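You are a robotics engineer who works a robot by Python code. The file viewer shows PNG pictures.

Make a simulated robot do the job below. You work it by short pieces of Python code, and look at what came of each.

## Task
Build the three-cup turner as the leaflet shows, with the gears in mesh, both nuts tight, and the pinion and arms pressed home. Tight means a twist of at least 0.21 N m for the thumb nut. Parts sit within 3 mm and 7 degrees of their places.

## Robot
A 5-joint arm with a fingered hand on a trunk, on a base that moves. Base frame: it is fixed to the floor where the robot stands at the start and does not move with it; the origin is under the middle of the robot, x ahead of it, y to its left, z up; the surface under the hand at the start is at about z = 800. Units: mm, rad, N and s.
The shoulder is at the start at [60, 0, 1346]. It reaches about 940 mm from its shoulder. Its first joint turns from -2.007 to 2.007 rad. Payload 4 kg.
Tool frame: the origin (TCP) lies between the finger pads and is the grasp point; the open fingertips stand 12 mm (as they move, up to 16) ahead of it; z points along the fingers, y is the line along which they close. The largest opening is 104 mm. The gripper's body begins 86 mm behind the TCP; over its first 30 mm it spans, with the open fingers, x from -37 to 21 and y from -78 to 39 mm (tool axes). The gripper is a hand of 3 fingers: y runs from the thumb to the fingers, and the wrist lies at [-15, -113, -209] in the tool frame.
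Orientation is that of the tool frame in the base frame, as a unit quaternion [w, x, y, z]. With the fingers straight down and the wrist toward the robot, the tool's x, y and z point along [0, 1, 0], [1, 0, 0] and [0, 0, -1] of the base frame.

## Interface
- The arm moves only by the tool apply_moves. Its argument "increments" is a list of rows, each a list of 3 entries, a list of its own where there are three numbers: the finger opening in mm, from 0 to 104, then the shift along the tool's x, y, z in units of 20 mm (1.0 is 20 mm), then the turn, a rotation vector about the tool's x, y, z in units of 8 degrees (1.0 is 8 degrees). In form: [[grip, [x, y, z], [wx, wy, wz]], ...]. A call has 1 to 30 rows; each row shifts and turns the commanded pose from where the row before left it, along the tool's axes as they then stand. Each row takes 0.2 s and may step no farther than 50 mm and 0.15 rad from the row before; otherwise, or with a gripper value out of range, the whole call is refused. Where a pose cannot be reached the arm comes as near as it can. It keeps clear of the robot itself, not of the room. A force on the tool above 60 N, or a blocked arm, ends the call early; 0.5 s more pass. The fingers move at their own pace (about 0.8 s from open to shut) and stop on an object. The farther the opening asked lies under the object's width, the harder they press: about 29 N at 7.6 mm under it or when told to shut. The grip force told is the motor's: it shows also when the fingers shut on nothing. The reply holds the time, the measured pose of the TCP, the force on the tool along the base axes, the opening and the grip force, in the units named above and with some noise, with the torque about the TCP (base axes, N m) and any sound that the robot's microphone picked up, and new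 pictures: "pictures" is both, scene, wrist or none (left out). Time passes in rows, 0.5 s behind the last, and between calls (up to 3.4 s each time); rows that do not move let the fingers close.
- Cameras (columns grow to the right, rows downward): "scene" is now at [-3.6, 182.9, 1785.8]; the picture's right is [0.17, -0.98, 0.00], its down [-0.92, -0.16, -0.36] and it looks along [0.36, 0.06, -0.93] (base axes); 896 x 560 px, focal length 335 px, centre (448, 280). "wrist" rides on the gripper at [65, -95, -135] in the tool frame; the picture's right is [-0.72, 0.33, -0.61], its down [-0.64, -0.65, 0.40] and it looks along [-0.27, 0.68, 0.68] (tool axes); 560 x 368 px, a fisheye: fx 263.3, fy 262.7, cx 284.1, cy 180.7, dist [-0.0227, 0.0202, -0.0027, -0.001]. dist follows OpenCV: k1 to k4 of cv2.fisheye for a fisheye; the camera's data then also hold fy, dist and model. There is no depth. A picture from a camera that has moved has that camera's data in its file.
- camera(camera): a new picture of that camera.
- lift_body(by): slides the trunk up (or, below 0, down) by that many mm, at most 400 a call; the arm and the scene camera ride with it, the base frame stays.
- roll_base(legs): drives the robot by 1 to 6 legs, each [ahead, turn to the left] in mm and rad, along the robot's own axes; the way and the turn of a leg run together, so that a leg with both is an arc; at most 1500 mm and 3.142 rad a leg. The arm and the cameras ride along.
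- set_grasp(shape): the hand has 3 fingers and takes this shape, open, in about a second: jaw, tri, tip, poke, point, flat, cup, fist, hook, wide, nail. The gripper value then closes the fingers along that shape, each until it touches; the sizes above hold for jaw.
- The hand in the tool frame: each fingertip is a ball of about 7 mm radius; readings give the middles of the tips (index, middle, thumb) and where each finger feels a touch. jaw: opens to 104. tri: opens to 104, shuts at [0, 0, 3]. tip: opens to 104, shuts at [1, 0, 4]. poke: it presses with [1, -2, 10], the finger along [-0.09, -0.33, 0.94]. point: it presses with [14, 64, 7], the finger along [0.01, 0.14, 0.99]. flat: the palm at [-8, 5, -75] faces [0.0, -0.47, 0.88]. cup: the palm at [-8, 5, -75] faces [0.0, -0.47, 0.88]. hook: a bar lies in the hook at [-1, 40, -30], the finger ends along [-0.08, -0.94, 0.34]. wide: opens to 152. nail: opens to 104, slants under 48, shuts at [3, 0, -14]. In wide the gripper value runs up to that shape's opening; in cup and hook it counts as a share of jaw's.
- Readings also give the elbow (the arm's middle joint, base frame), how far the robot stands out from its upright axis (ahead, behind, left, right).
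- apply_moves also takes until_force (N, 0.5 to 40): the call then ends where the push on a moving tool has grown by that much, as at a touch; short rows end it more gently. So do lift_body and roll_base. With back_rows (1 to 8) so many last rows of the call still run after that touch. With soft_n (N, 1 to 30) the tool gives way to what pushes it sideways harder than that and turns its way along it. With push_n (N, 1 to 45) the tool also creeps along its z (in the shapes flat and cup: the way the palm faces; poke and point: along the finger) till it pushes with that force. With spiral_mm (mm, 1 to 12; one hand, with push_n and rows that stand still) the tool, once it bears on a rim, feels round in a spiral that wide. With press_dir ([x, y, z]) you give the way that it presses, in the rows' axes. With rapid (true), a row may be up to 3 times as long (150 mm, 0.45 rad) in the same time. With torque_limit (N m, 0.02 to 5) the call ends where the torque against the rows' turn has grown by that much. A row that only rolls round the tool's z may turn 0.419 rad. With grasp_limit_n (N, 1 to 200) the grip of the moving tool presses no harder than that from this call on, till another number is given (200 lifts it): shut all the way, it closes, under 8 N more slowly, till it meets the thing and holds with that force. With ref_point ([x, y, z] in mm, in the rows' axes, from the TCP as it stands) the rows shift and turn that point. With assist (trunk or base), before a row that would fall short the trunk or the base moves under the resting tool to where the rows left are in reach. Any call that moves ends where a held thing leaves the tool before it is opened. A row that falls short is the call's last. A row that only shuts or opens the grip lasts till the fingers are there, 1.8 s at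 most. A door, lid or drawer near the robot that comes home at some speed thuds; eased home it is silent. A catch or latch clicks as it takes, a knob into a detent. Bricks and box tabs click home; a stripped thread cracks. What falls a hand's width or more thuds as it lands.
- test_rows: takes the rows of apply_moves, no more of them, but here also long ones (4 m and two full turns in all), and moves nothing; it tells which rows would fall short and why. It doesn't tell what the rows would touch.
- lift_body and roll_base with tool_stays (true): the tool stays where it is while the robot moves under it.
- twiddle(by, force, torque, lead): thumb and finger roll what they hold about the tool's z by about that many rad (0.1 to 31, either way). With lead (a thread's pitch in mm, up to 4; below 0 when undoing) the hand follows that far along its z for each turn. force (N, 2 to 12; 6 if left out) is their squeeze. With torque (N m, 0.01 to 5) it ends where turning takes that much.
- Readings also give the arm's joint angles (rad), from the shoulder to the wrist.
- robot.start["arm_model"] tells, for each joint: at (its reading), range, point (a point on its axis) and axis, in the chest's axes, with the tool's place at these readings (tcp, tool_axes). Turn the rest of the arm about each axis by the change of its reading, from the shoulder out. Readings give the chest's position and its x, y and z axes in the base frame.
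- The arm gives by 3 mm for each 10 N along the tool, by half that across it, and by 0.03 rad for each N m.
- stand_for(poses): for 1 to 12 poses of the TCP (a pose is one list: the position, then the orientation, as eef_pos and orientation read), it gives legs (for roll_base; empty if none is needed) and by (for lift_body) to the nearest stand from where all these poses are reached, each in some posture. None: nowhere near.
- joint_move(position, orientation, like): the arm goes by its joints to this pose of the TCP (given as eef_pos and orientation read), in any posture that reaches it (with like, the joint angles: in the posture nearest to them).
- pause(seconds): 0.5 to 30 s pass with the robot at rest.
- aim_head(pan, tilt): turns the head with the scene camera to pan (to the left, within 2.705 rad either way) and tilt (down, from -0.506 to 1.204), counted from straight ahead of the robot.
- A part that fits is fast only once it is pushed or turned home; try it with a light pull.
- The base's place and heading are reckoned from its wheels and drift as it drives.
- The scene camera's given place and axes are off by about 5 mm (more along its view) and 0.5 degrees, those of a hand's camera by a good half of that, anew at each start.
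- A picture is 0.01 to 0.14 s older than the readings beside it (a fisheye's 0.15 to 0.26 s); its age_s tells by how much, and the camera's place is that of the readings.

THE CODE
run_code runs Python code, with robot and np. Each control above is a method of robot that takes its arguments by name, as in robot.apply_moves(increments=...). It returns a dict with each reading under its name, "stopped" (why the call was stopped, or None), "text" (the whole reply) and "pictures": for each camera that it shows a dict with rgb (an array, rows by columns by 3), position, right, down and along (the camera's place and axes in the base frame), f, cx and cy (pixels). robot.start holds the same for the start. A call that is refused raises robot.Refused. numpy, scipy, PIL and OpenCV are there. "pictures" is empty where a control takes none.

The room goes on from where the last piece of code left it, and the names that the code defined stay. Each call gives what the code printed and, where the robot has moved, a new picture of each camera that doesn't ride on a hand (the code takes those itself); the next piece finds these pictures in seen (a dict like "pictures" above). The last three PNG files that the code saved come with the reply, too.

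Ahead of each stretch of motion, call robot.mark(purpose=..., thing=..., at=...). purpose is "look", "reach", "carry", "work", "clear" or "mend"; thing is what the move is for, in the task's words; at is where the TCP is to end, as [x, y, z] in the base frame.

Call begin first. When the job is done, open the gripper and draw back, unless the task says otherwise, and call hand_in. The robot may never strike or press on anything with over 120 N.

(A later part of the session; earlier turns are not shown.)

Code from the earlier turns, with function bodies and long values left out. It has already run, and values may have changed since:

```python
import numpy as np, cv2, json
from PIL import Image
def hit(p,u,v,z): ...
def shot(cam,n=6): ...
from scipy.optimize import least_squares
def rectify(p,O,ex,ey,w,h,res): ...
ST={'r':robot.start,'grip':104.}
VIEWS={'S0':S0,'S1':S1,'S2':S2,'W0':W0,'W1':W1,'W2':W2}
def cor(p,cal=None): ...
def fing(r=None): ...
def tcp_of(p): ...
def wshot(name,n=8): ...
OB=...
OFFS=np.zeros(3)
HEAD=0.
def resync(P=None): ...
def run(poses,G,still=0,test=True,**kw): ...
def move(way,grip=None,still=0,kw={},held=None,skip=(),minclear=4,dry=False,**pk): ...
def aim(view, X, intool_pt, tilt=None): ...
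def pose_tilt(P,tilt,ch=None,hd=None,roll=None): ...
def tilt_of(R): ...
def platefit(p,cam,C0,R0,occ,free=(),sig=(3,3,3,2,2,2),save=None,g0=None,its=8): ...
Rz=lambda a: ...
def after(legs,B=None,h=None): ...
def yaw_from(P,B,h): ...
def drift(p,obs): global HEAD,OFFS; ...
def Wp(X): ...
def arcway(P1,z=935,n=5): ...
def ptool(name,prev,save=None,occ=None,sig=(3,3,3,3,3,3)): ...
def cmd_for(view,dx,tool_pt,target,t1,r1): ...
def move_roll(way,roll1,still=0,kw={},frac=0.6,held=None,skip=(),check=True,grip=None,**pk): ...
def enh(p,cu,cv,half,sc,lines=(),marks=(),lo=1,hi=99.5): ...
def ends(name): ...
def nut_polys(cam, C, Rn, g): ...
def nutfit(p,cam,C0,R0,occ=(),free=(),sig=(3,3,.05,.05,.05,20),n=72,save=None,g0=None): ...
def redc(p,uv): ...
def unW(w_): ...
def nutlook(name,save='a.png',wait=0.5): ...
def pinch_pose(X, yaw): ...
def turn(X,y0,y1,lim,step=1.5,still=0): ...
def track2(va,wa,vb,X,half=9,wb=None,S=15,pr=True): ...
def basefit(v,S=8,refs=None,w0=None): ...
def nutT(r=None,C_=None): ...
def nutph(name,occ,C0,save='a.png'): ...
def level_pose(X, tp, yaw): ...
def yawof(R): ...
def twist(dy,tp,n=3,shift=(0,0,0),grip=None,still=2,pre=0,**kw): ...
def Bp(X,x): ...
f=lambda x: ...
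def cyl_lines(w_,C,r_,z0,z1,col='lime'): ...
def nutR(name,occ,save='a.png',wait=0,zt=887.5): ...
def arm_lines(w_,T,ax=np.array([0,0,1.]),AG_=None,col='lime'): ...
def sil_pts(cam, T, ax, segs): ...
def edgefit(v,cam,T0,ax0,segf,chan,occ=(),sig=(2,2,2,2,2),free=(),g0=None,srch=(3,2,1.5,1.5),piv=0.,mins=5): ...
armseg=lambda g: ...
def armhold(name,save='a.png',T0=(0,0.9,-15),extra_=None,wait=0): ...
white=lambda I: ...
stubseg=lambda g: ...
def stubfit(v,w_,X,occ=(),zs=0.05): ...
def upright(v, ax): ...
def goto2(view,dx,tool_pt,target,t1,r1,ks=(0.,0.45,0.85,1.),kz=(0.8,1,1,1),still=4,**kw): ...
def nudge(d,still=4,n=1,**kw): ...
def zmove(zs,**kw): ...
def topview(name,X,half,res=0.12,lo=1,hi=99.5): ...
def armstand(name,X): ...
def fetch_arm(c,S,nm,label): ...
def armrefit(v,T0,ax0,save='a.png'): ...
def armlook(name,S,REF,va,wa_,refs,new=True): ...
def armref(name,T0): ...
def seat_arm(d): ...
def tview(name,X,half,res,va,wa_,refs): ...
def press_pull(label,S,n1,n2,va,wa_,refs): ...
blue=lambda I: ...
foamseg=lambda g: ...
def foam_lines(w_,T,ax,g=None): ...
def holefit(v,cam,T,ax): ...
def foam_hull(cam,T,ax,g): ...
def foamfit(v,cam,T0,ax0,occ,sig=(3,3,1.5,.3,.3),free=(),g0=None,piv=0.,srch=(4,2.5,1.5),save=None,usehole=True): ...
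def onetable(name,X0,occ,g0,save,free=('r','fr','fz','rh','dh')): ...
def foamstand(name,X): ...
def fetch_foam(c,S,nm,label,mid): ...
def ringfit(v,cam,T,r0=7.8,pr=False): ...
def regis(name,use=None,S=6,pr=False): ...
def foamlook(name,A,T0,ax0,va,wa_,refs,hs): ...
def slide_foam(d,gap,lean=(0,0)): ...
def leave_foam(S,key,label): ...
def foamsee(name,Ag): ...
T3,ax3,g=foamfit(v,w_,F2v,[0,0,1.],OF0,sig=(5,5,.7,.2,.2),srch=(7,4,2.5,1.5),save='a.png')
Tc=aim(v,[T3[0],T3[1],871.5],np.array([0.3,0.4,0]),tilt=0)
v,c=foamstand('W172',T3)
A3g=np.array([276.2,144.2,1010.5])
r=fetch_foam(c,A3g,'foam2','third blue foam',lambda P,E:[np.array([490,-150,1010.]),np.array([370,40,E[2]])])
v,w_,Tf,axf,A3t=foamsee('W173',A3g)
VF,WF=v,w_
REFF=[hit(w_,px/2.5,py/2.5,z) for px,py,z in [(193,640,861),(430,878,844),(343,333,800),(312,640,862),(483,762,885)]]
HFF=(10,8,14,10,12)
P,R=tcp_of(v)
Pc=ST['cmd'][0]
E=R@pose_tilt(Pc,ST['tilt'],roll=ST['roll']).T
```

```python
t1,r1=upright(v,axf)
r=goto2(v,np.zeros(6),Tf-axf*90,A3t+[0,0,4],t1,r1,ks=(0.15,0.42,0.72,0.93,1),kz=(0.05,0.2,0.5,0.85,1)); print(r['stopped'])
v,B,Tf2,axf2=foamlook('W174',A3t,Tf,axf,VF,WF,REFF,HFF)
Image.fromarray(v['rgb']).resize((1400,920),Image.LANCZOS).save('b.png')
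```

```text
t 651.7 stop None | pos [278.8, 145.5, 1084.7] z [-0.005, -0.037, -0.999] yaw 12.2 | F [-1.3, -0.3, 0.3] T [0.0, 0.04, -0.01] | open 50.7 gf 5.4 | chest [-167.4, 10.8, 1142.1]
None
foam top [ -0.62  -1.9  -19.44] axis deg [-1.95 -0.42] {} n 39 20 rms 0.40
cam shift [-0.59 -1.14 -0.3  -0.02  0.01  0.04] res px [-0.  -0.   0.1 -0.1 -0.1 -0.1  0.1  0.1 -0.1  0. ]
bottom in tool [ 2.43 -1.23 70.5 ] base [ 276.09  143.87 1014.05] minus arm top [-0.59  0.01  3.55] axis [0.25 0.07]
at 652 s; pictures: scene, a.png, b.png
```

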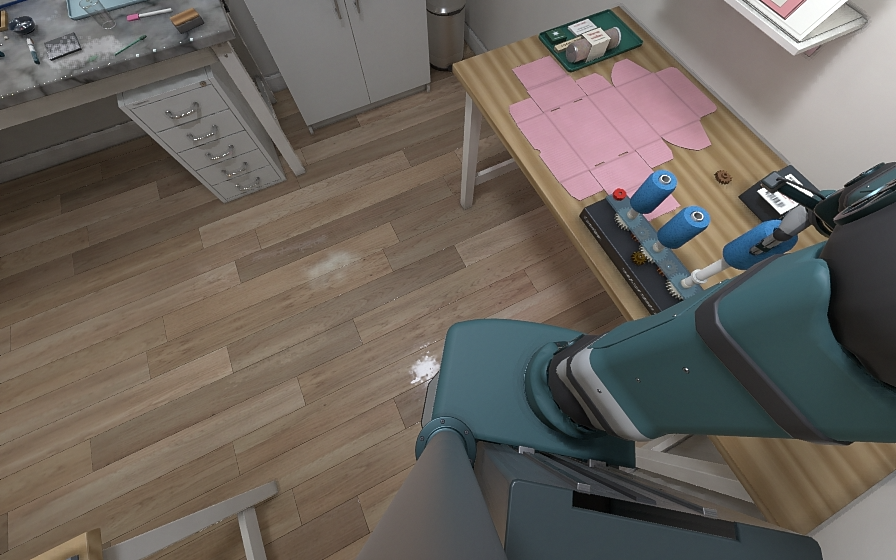

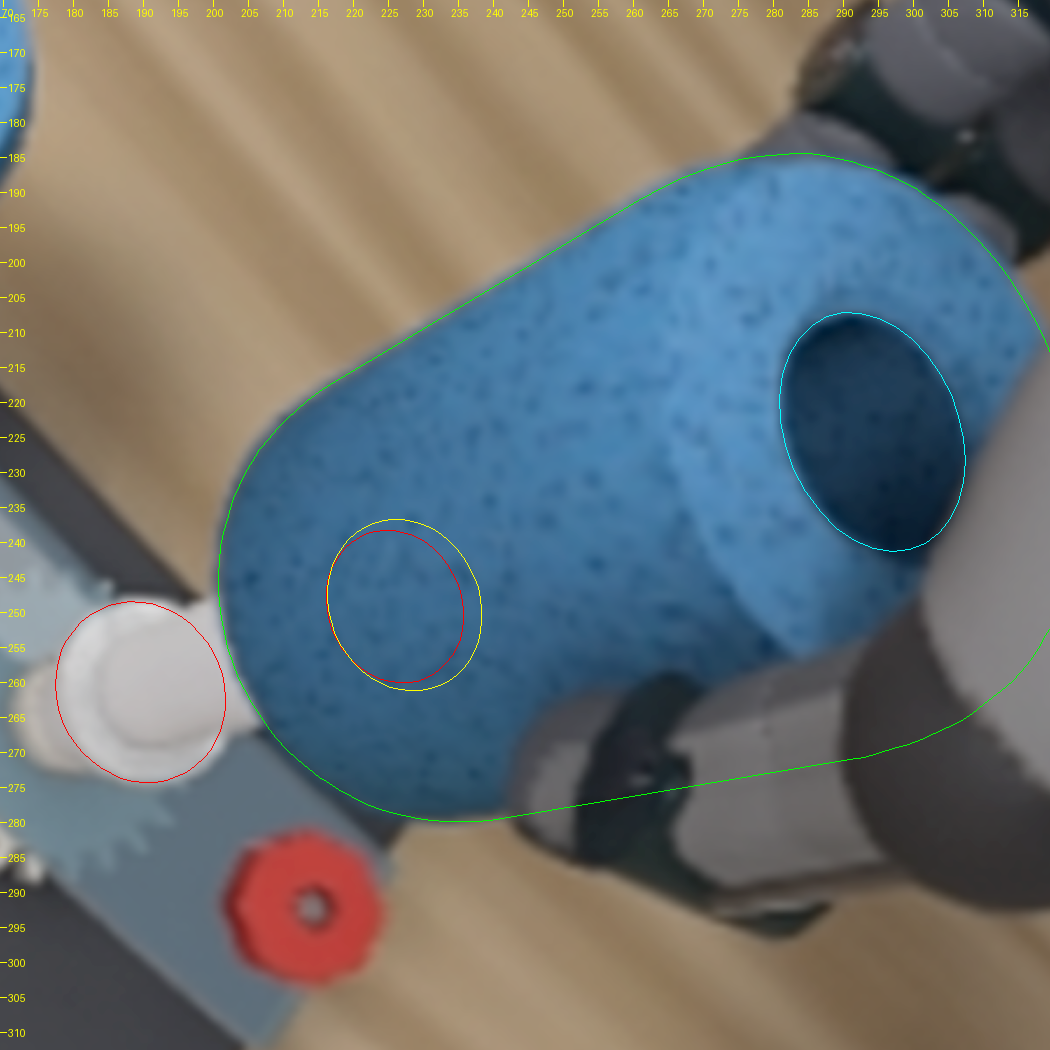

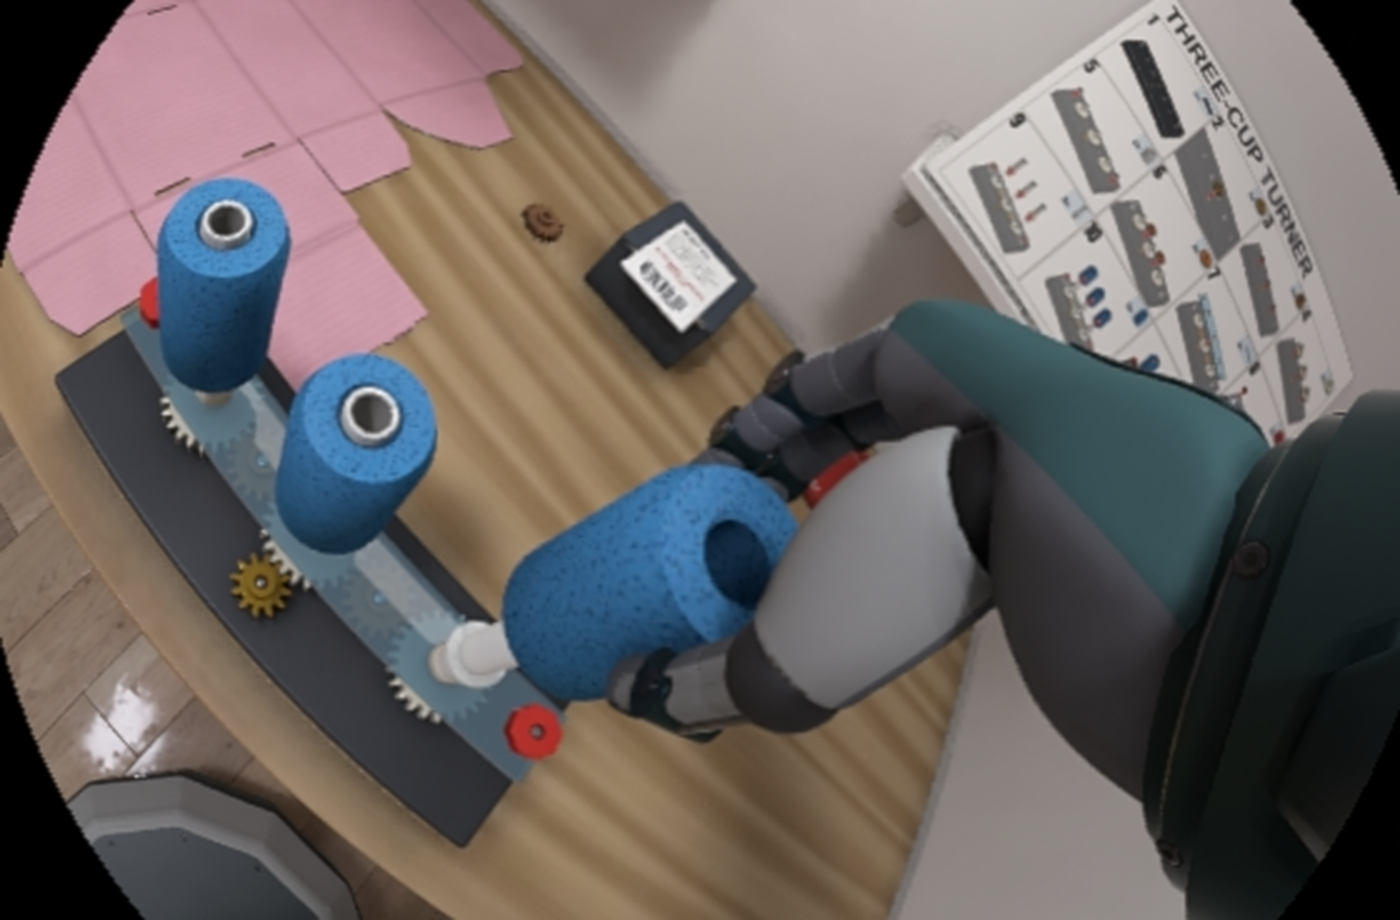

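```python
r=slide_foam((0.55,0.),3.5); print(r['stopped'])
v,B,Tf3,axf3=foamlook('W175',A3t,Tf2,axf2,VF,WF,REFF,HFF)
Image.fromarray(v['rgb']).resize((1400,920),Image.LANCZOS).save('b.png')
```

```text
t 657.1 stop stopped in row 25: the force on the tool changed by as much as was asked; the commanded pose now lies on the row's line, as far along as the tool got | pos [277.4, 143.7, 987.3] z [-0.003, -0.036, -0.999] yaw 12.2 | F [0.3, -0.3, 1.7] T [-0.01, -0.03, -0.02] | open 50.5 gf 5.6 | chest [-167.5, 10.7, 1142.1]
   >> stopped in row 25: the force on the tool changed by as much as was asked; the commanded pose now lies on the row's line, as far along as the tool got
tips [[9.0, 31.1, 3.5], [-9.2, 30.8, 3.9], [-0.3, -35.1, 3.0]] touch [[7.7, 26.1, 4.2], [-8.1, 26.0, 4.2], [0.3, -30.6, 2.9]] meanF [-0.23, 0.28, 4.27]
stopped in row 25: the force on the tool changed by as much as was asked; the commanded pose now lies on the row's line, as far along as the tool got
foam top [ -0.65  -1.72 -19.49] axis deg [-1.81 -0.29] {} n 38 13 rms 0.49
cam shift [ 0.18  0.96 -1.43 -0.08 -0.19 -0.42] res px [-0.9  0.1  0.6 -0.2  2.4  0.8 -0.9  0.  -0.4 -0.3]
bottom in tool [ 2.2  -1.26 70.47] base [275.81 143.03 915.88] minus arm top [ -0.87  -0.83 -94.62] axis [0.34 0.18]
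at 657 s; pictures: scene, a.png, b.png
```

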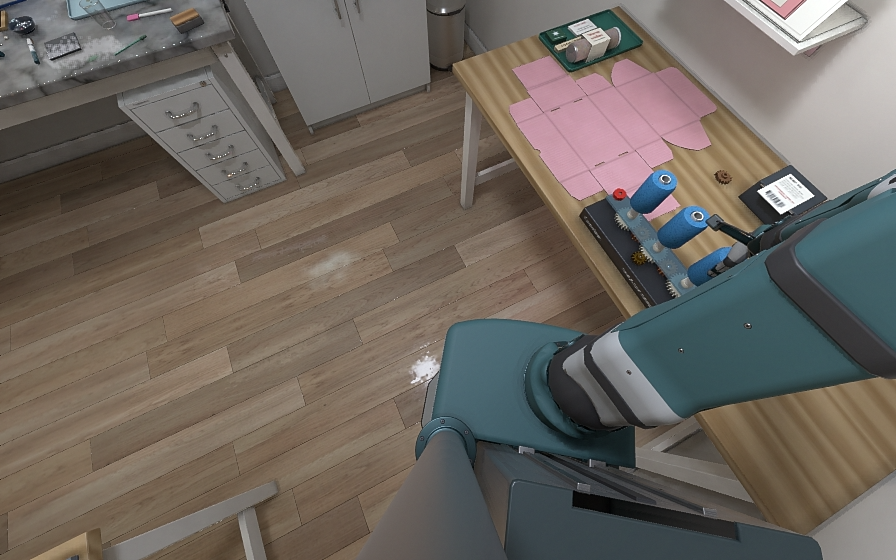

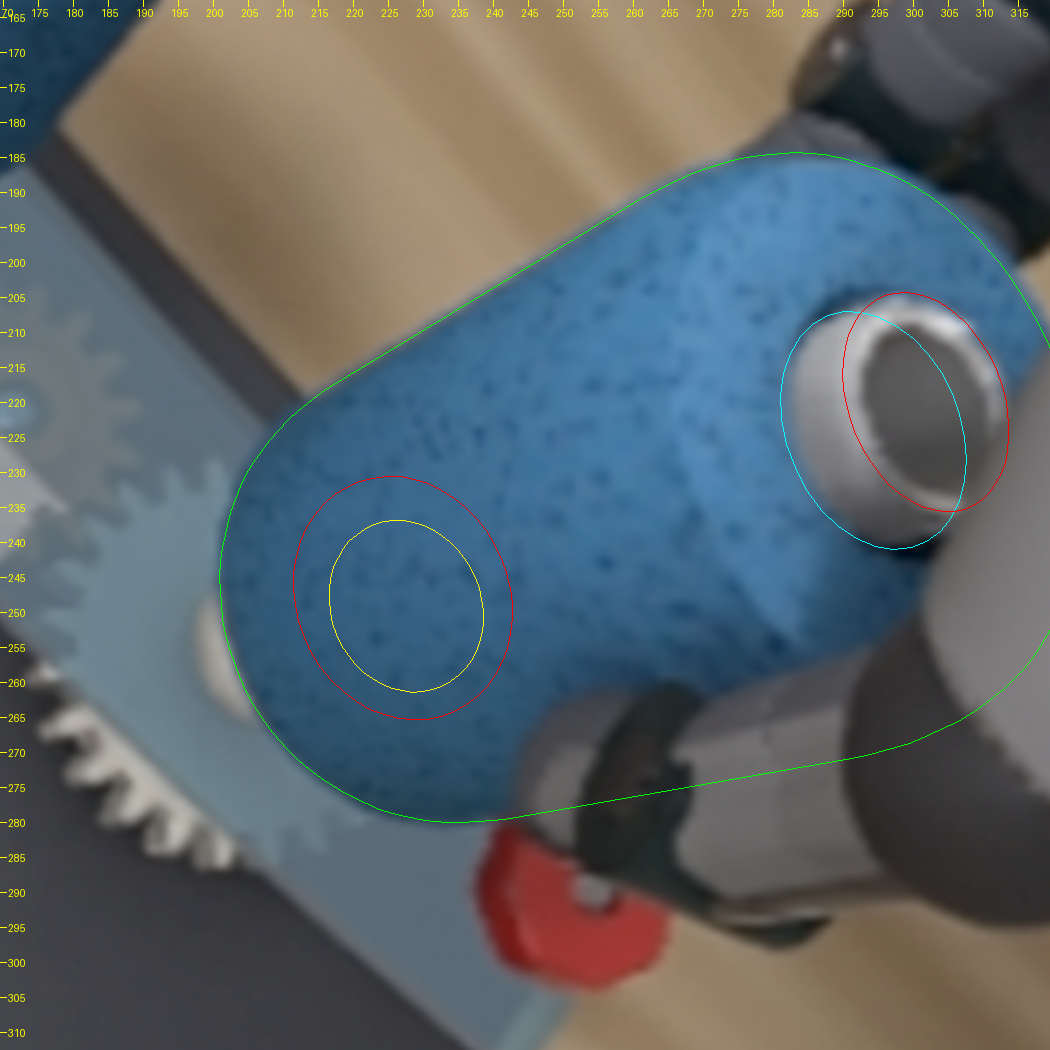

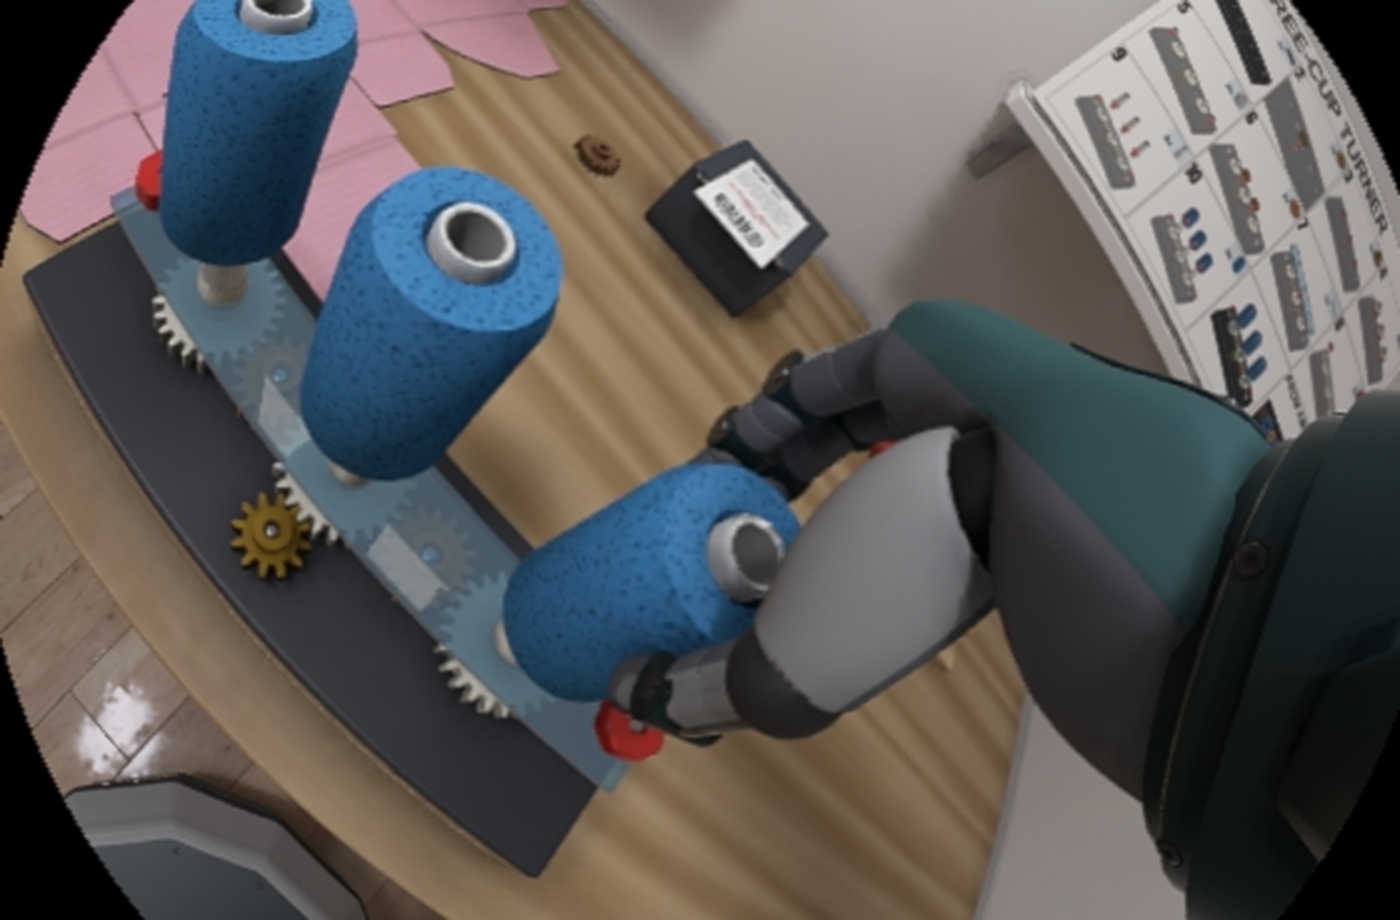

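```python
Pc,Rc=ST['cmd']; END=(335.,-10.,1085.)
robot.mark(purpose='clear',thing='third blue foam',at=list(END))
r=run([(Pc,Rc)]*2,[64,74]); fing(); ST['tilt']=float(tilt_of(Rc))
OB['armP3']=('c',tuple(Rz(-np.degrees(HEAD))@(A3t-OFFS))[:2],29,914,1012)
assert not r['stopped'] and r['opening']>70
r=move_roll([(Pc[0],Pc[1],1062,0),(END[0],END[1],END[2],0)],0.,grip=84,still=3,skip=('armP3',),rad=22,vmax=38); print(r['stopped'])
v=wshot('W176'); Image.fromarray(v['rgb']).resize((1400,920),Image.LANCZOS).save('b.png')
s=shot('scene',8); Image.fromarray(s['rgb']).crop((560,140,800,350)).resize((1200,1050),Image.LANCZOS).save('a.png')
```

```text
t 658.7 stop None | pos [277.3, 143.7, 986.8] z [-0.005, -0.035, -0.999] yaw 12.2 | F [-0.5, 0.0, -0.9] T [-0.03, -0.01, -0.02] | open 70.7 gf 0.0 | chest [-167.4, 10.8, 1142.1]
tips [[7.7, 42.2, 4.9], [-8.4, 43.7, 4.0], [0.0, -45.2, 3.0]] touch None meanF [0.36, -0.08, 0.47]
clear: [('armP2', (63, 'idx', [277.0, 144.0, 990.0])), ('g3', (85, 'idx', [277.0, 144.0, 990.0])), ('nutR', (103, 'mid', [277.0, 144.0, 990.0])), ('plate', (105, 'idx', [277.0, 144.0, 990.0]))]
t 661.2 stop None | pos [334.4, -8.8, 1086.6] z [-0.004, 0.002, -1.0] yaw -10.3 | F [-0.7, -0.7, 0.0] T [0.02, -0.04, -0.03] | open 80.7 gf 0.0 | chest [-167.4, 10.7, 1142.1]
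None
at 661 s; pictures: scene, b.png, a.png
```

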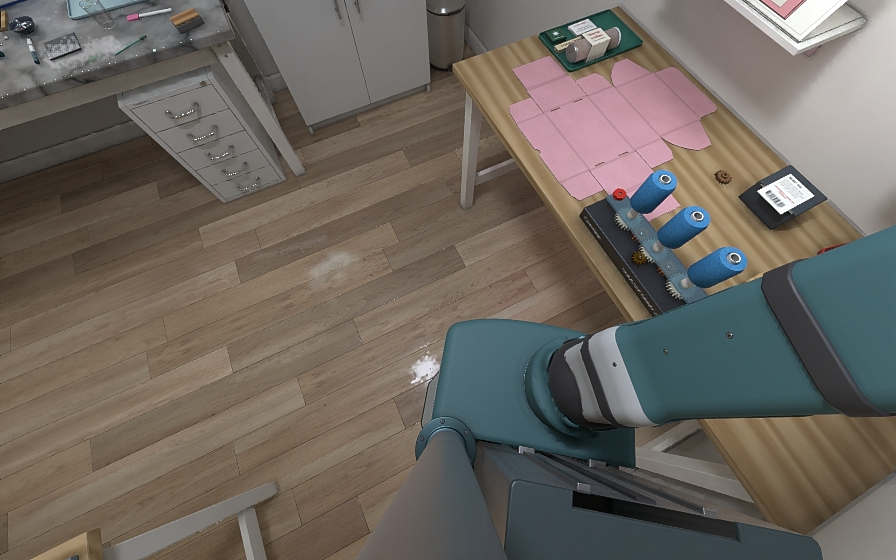

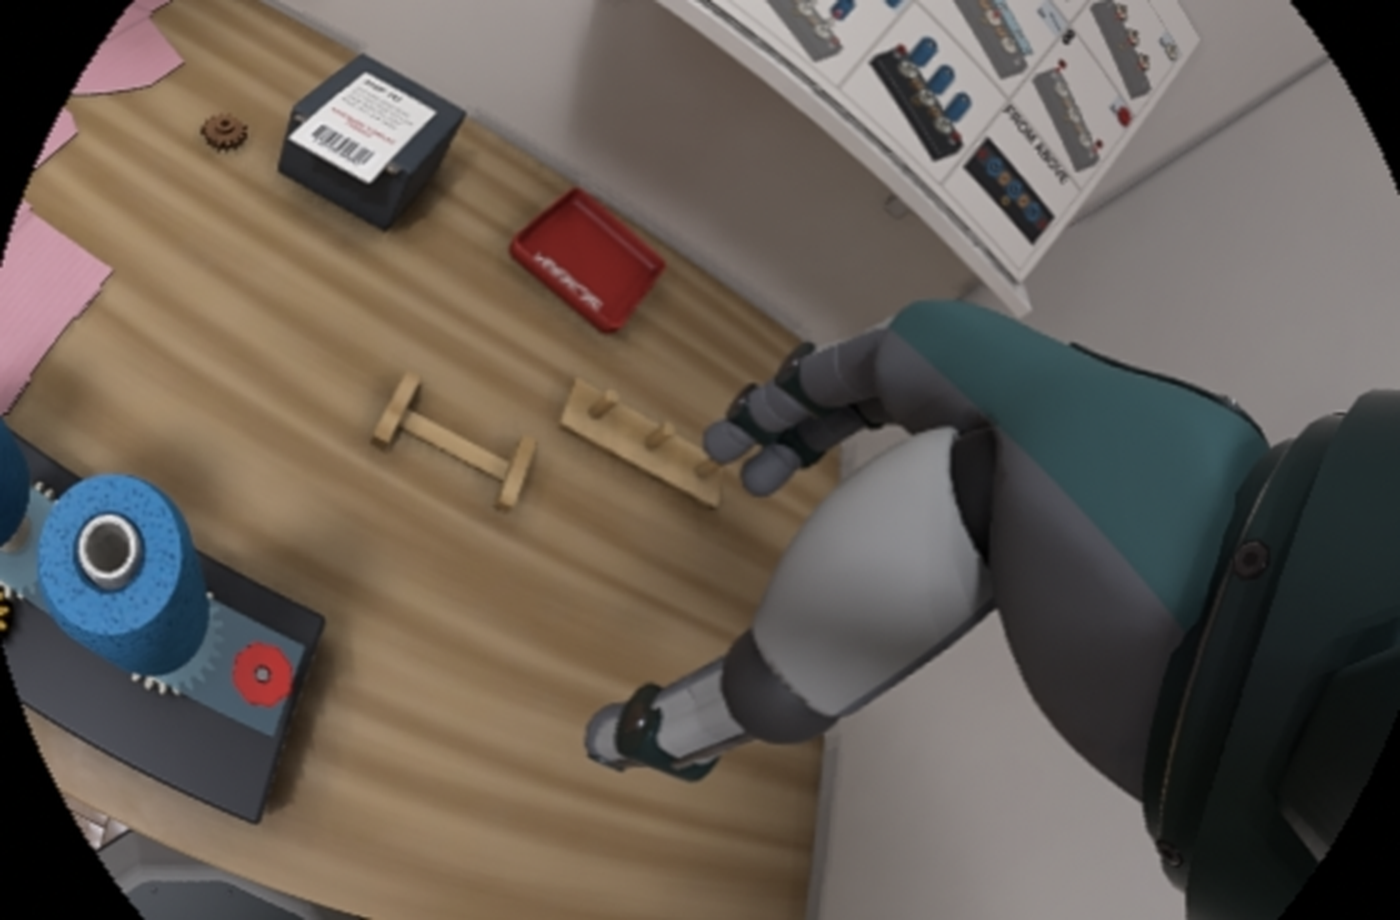

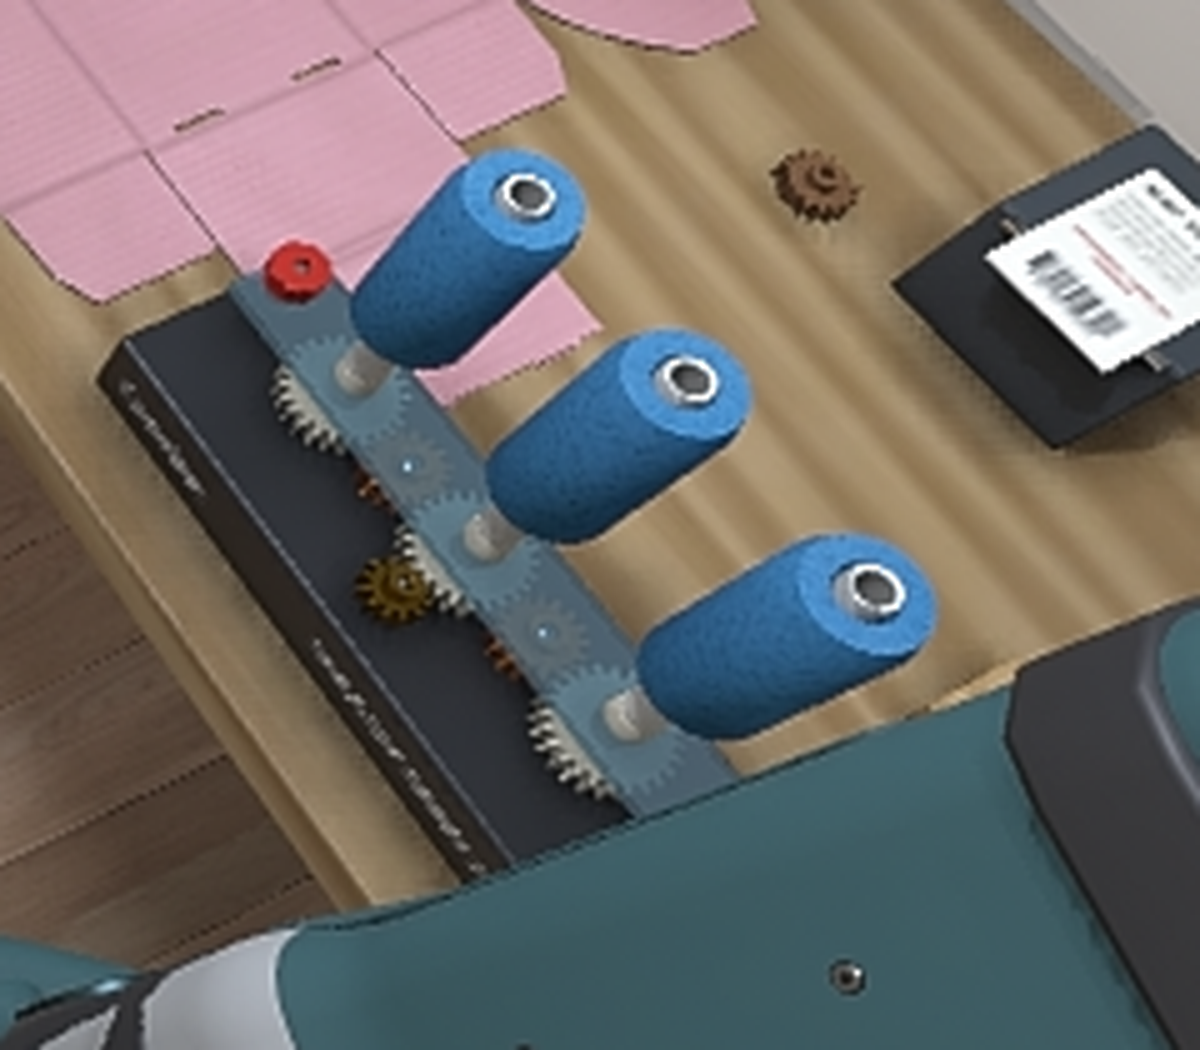

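```python
print(list(VIEWS.keys())[:25])
a=Image.fromarray(VIEWS['W176']['rgb']).crop((335,0,485,115)).resize((1200,920),Image.LANCZOS).rotate(52,expand=True,resample=Image.BICUBIC); a.thumbnail((1400,1400)); a.save('a.png')
vv=VIEWS['W175']; 
im=rectify({**cor(vv),'rgb':vv['rgb']},(330,430,860),(0,-1,0),(-1,0,0),380,150,0.25); Image.fromarray(im.astype(np.uint8)).save('b.png')
```

```text
['S0', 'S1', 'S2', 'W0', 'W1', 'W2', 'W3', 'W4', 'W5', 'W6', 'W7', 'W8', 'W9', 'W10', 'W11', 'W12', 'W13', 'W14', 'S3', 'W15', 'W16', 'W17', 'W18', 'W19', 'W20']
at 661 s; pictures: a.png, b.png
```

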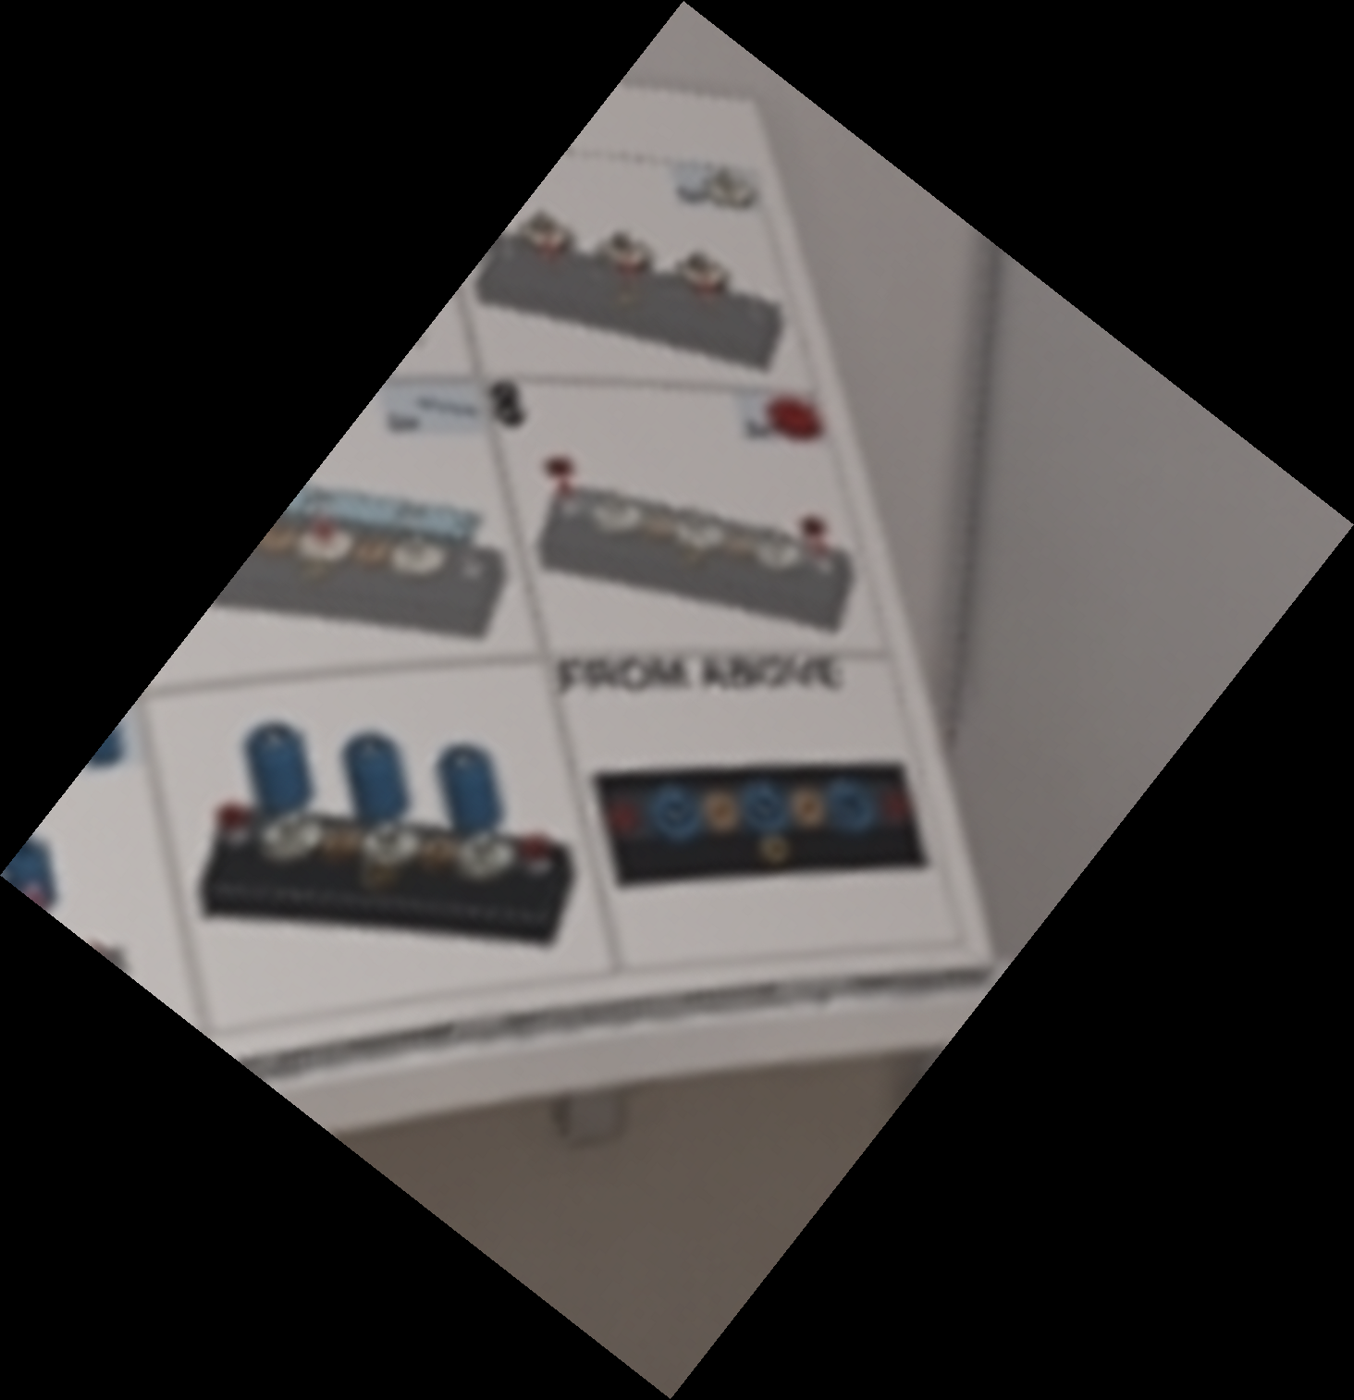

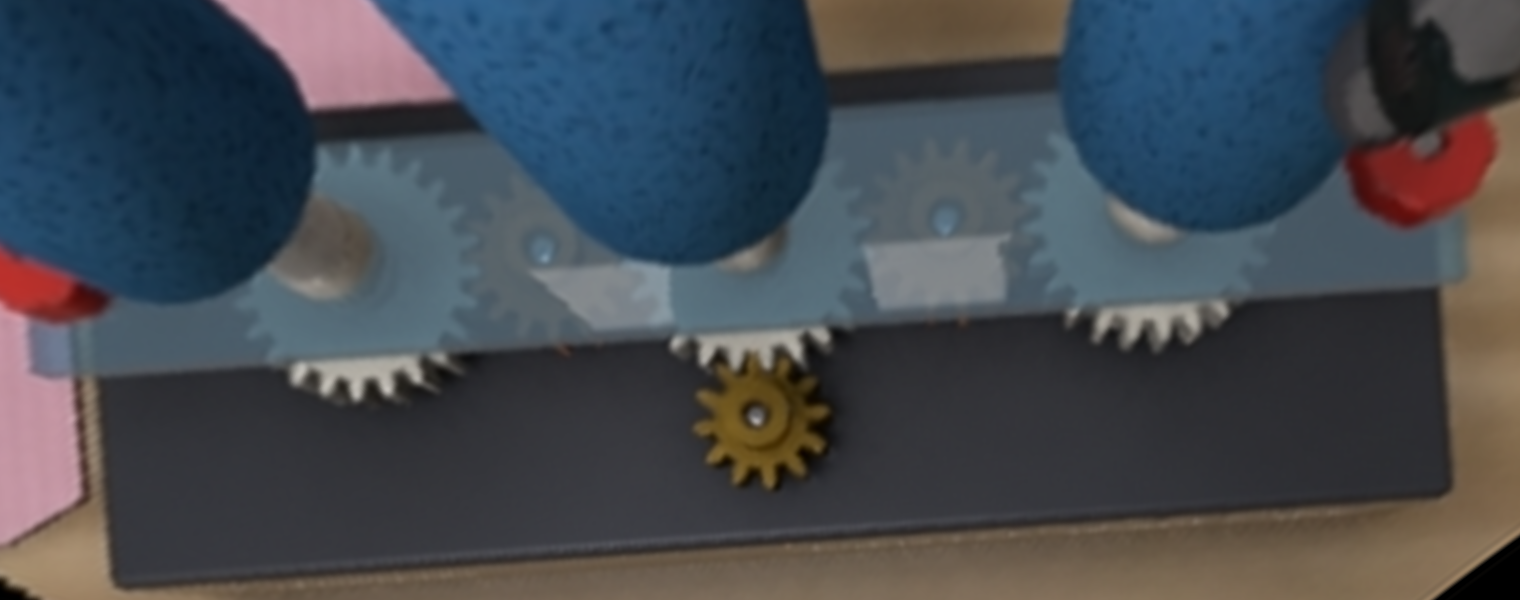

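Request:
hand_in()

```text
Handed in.
```

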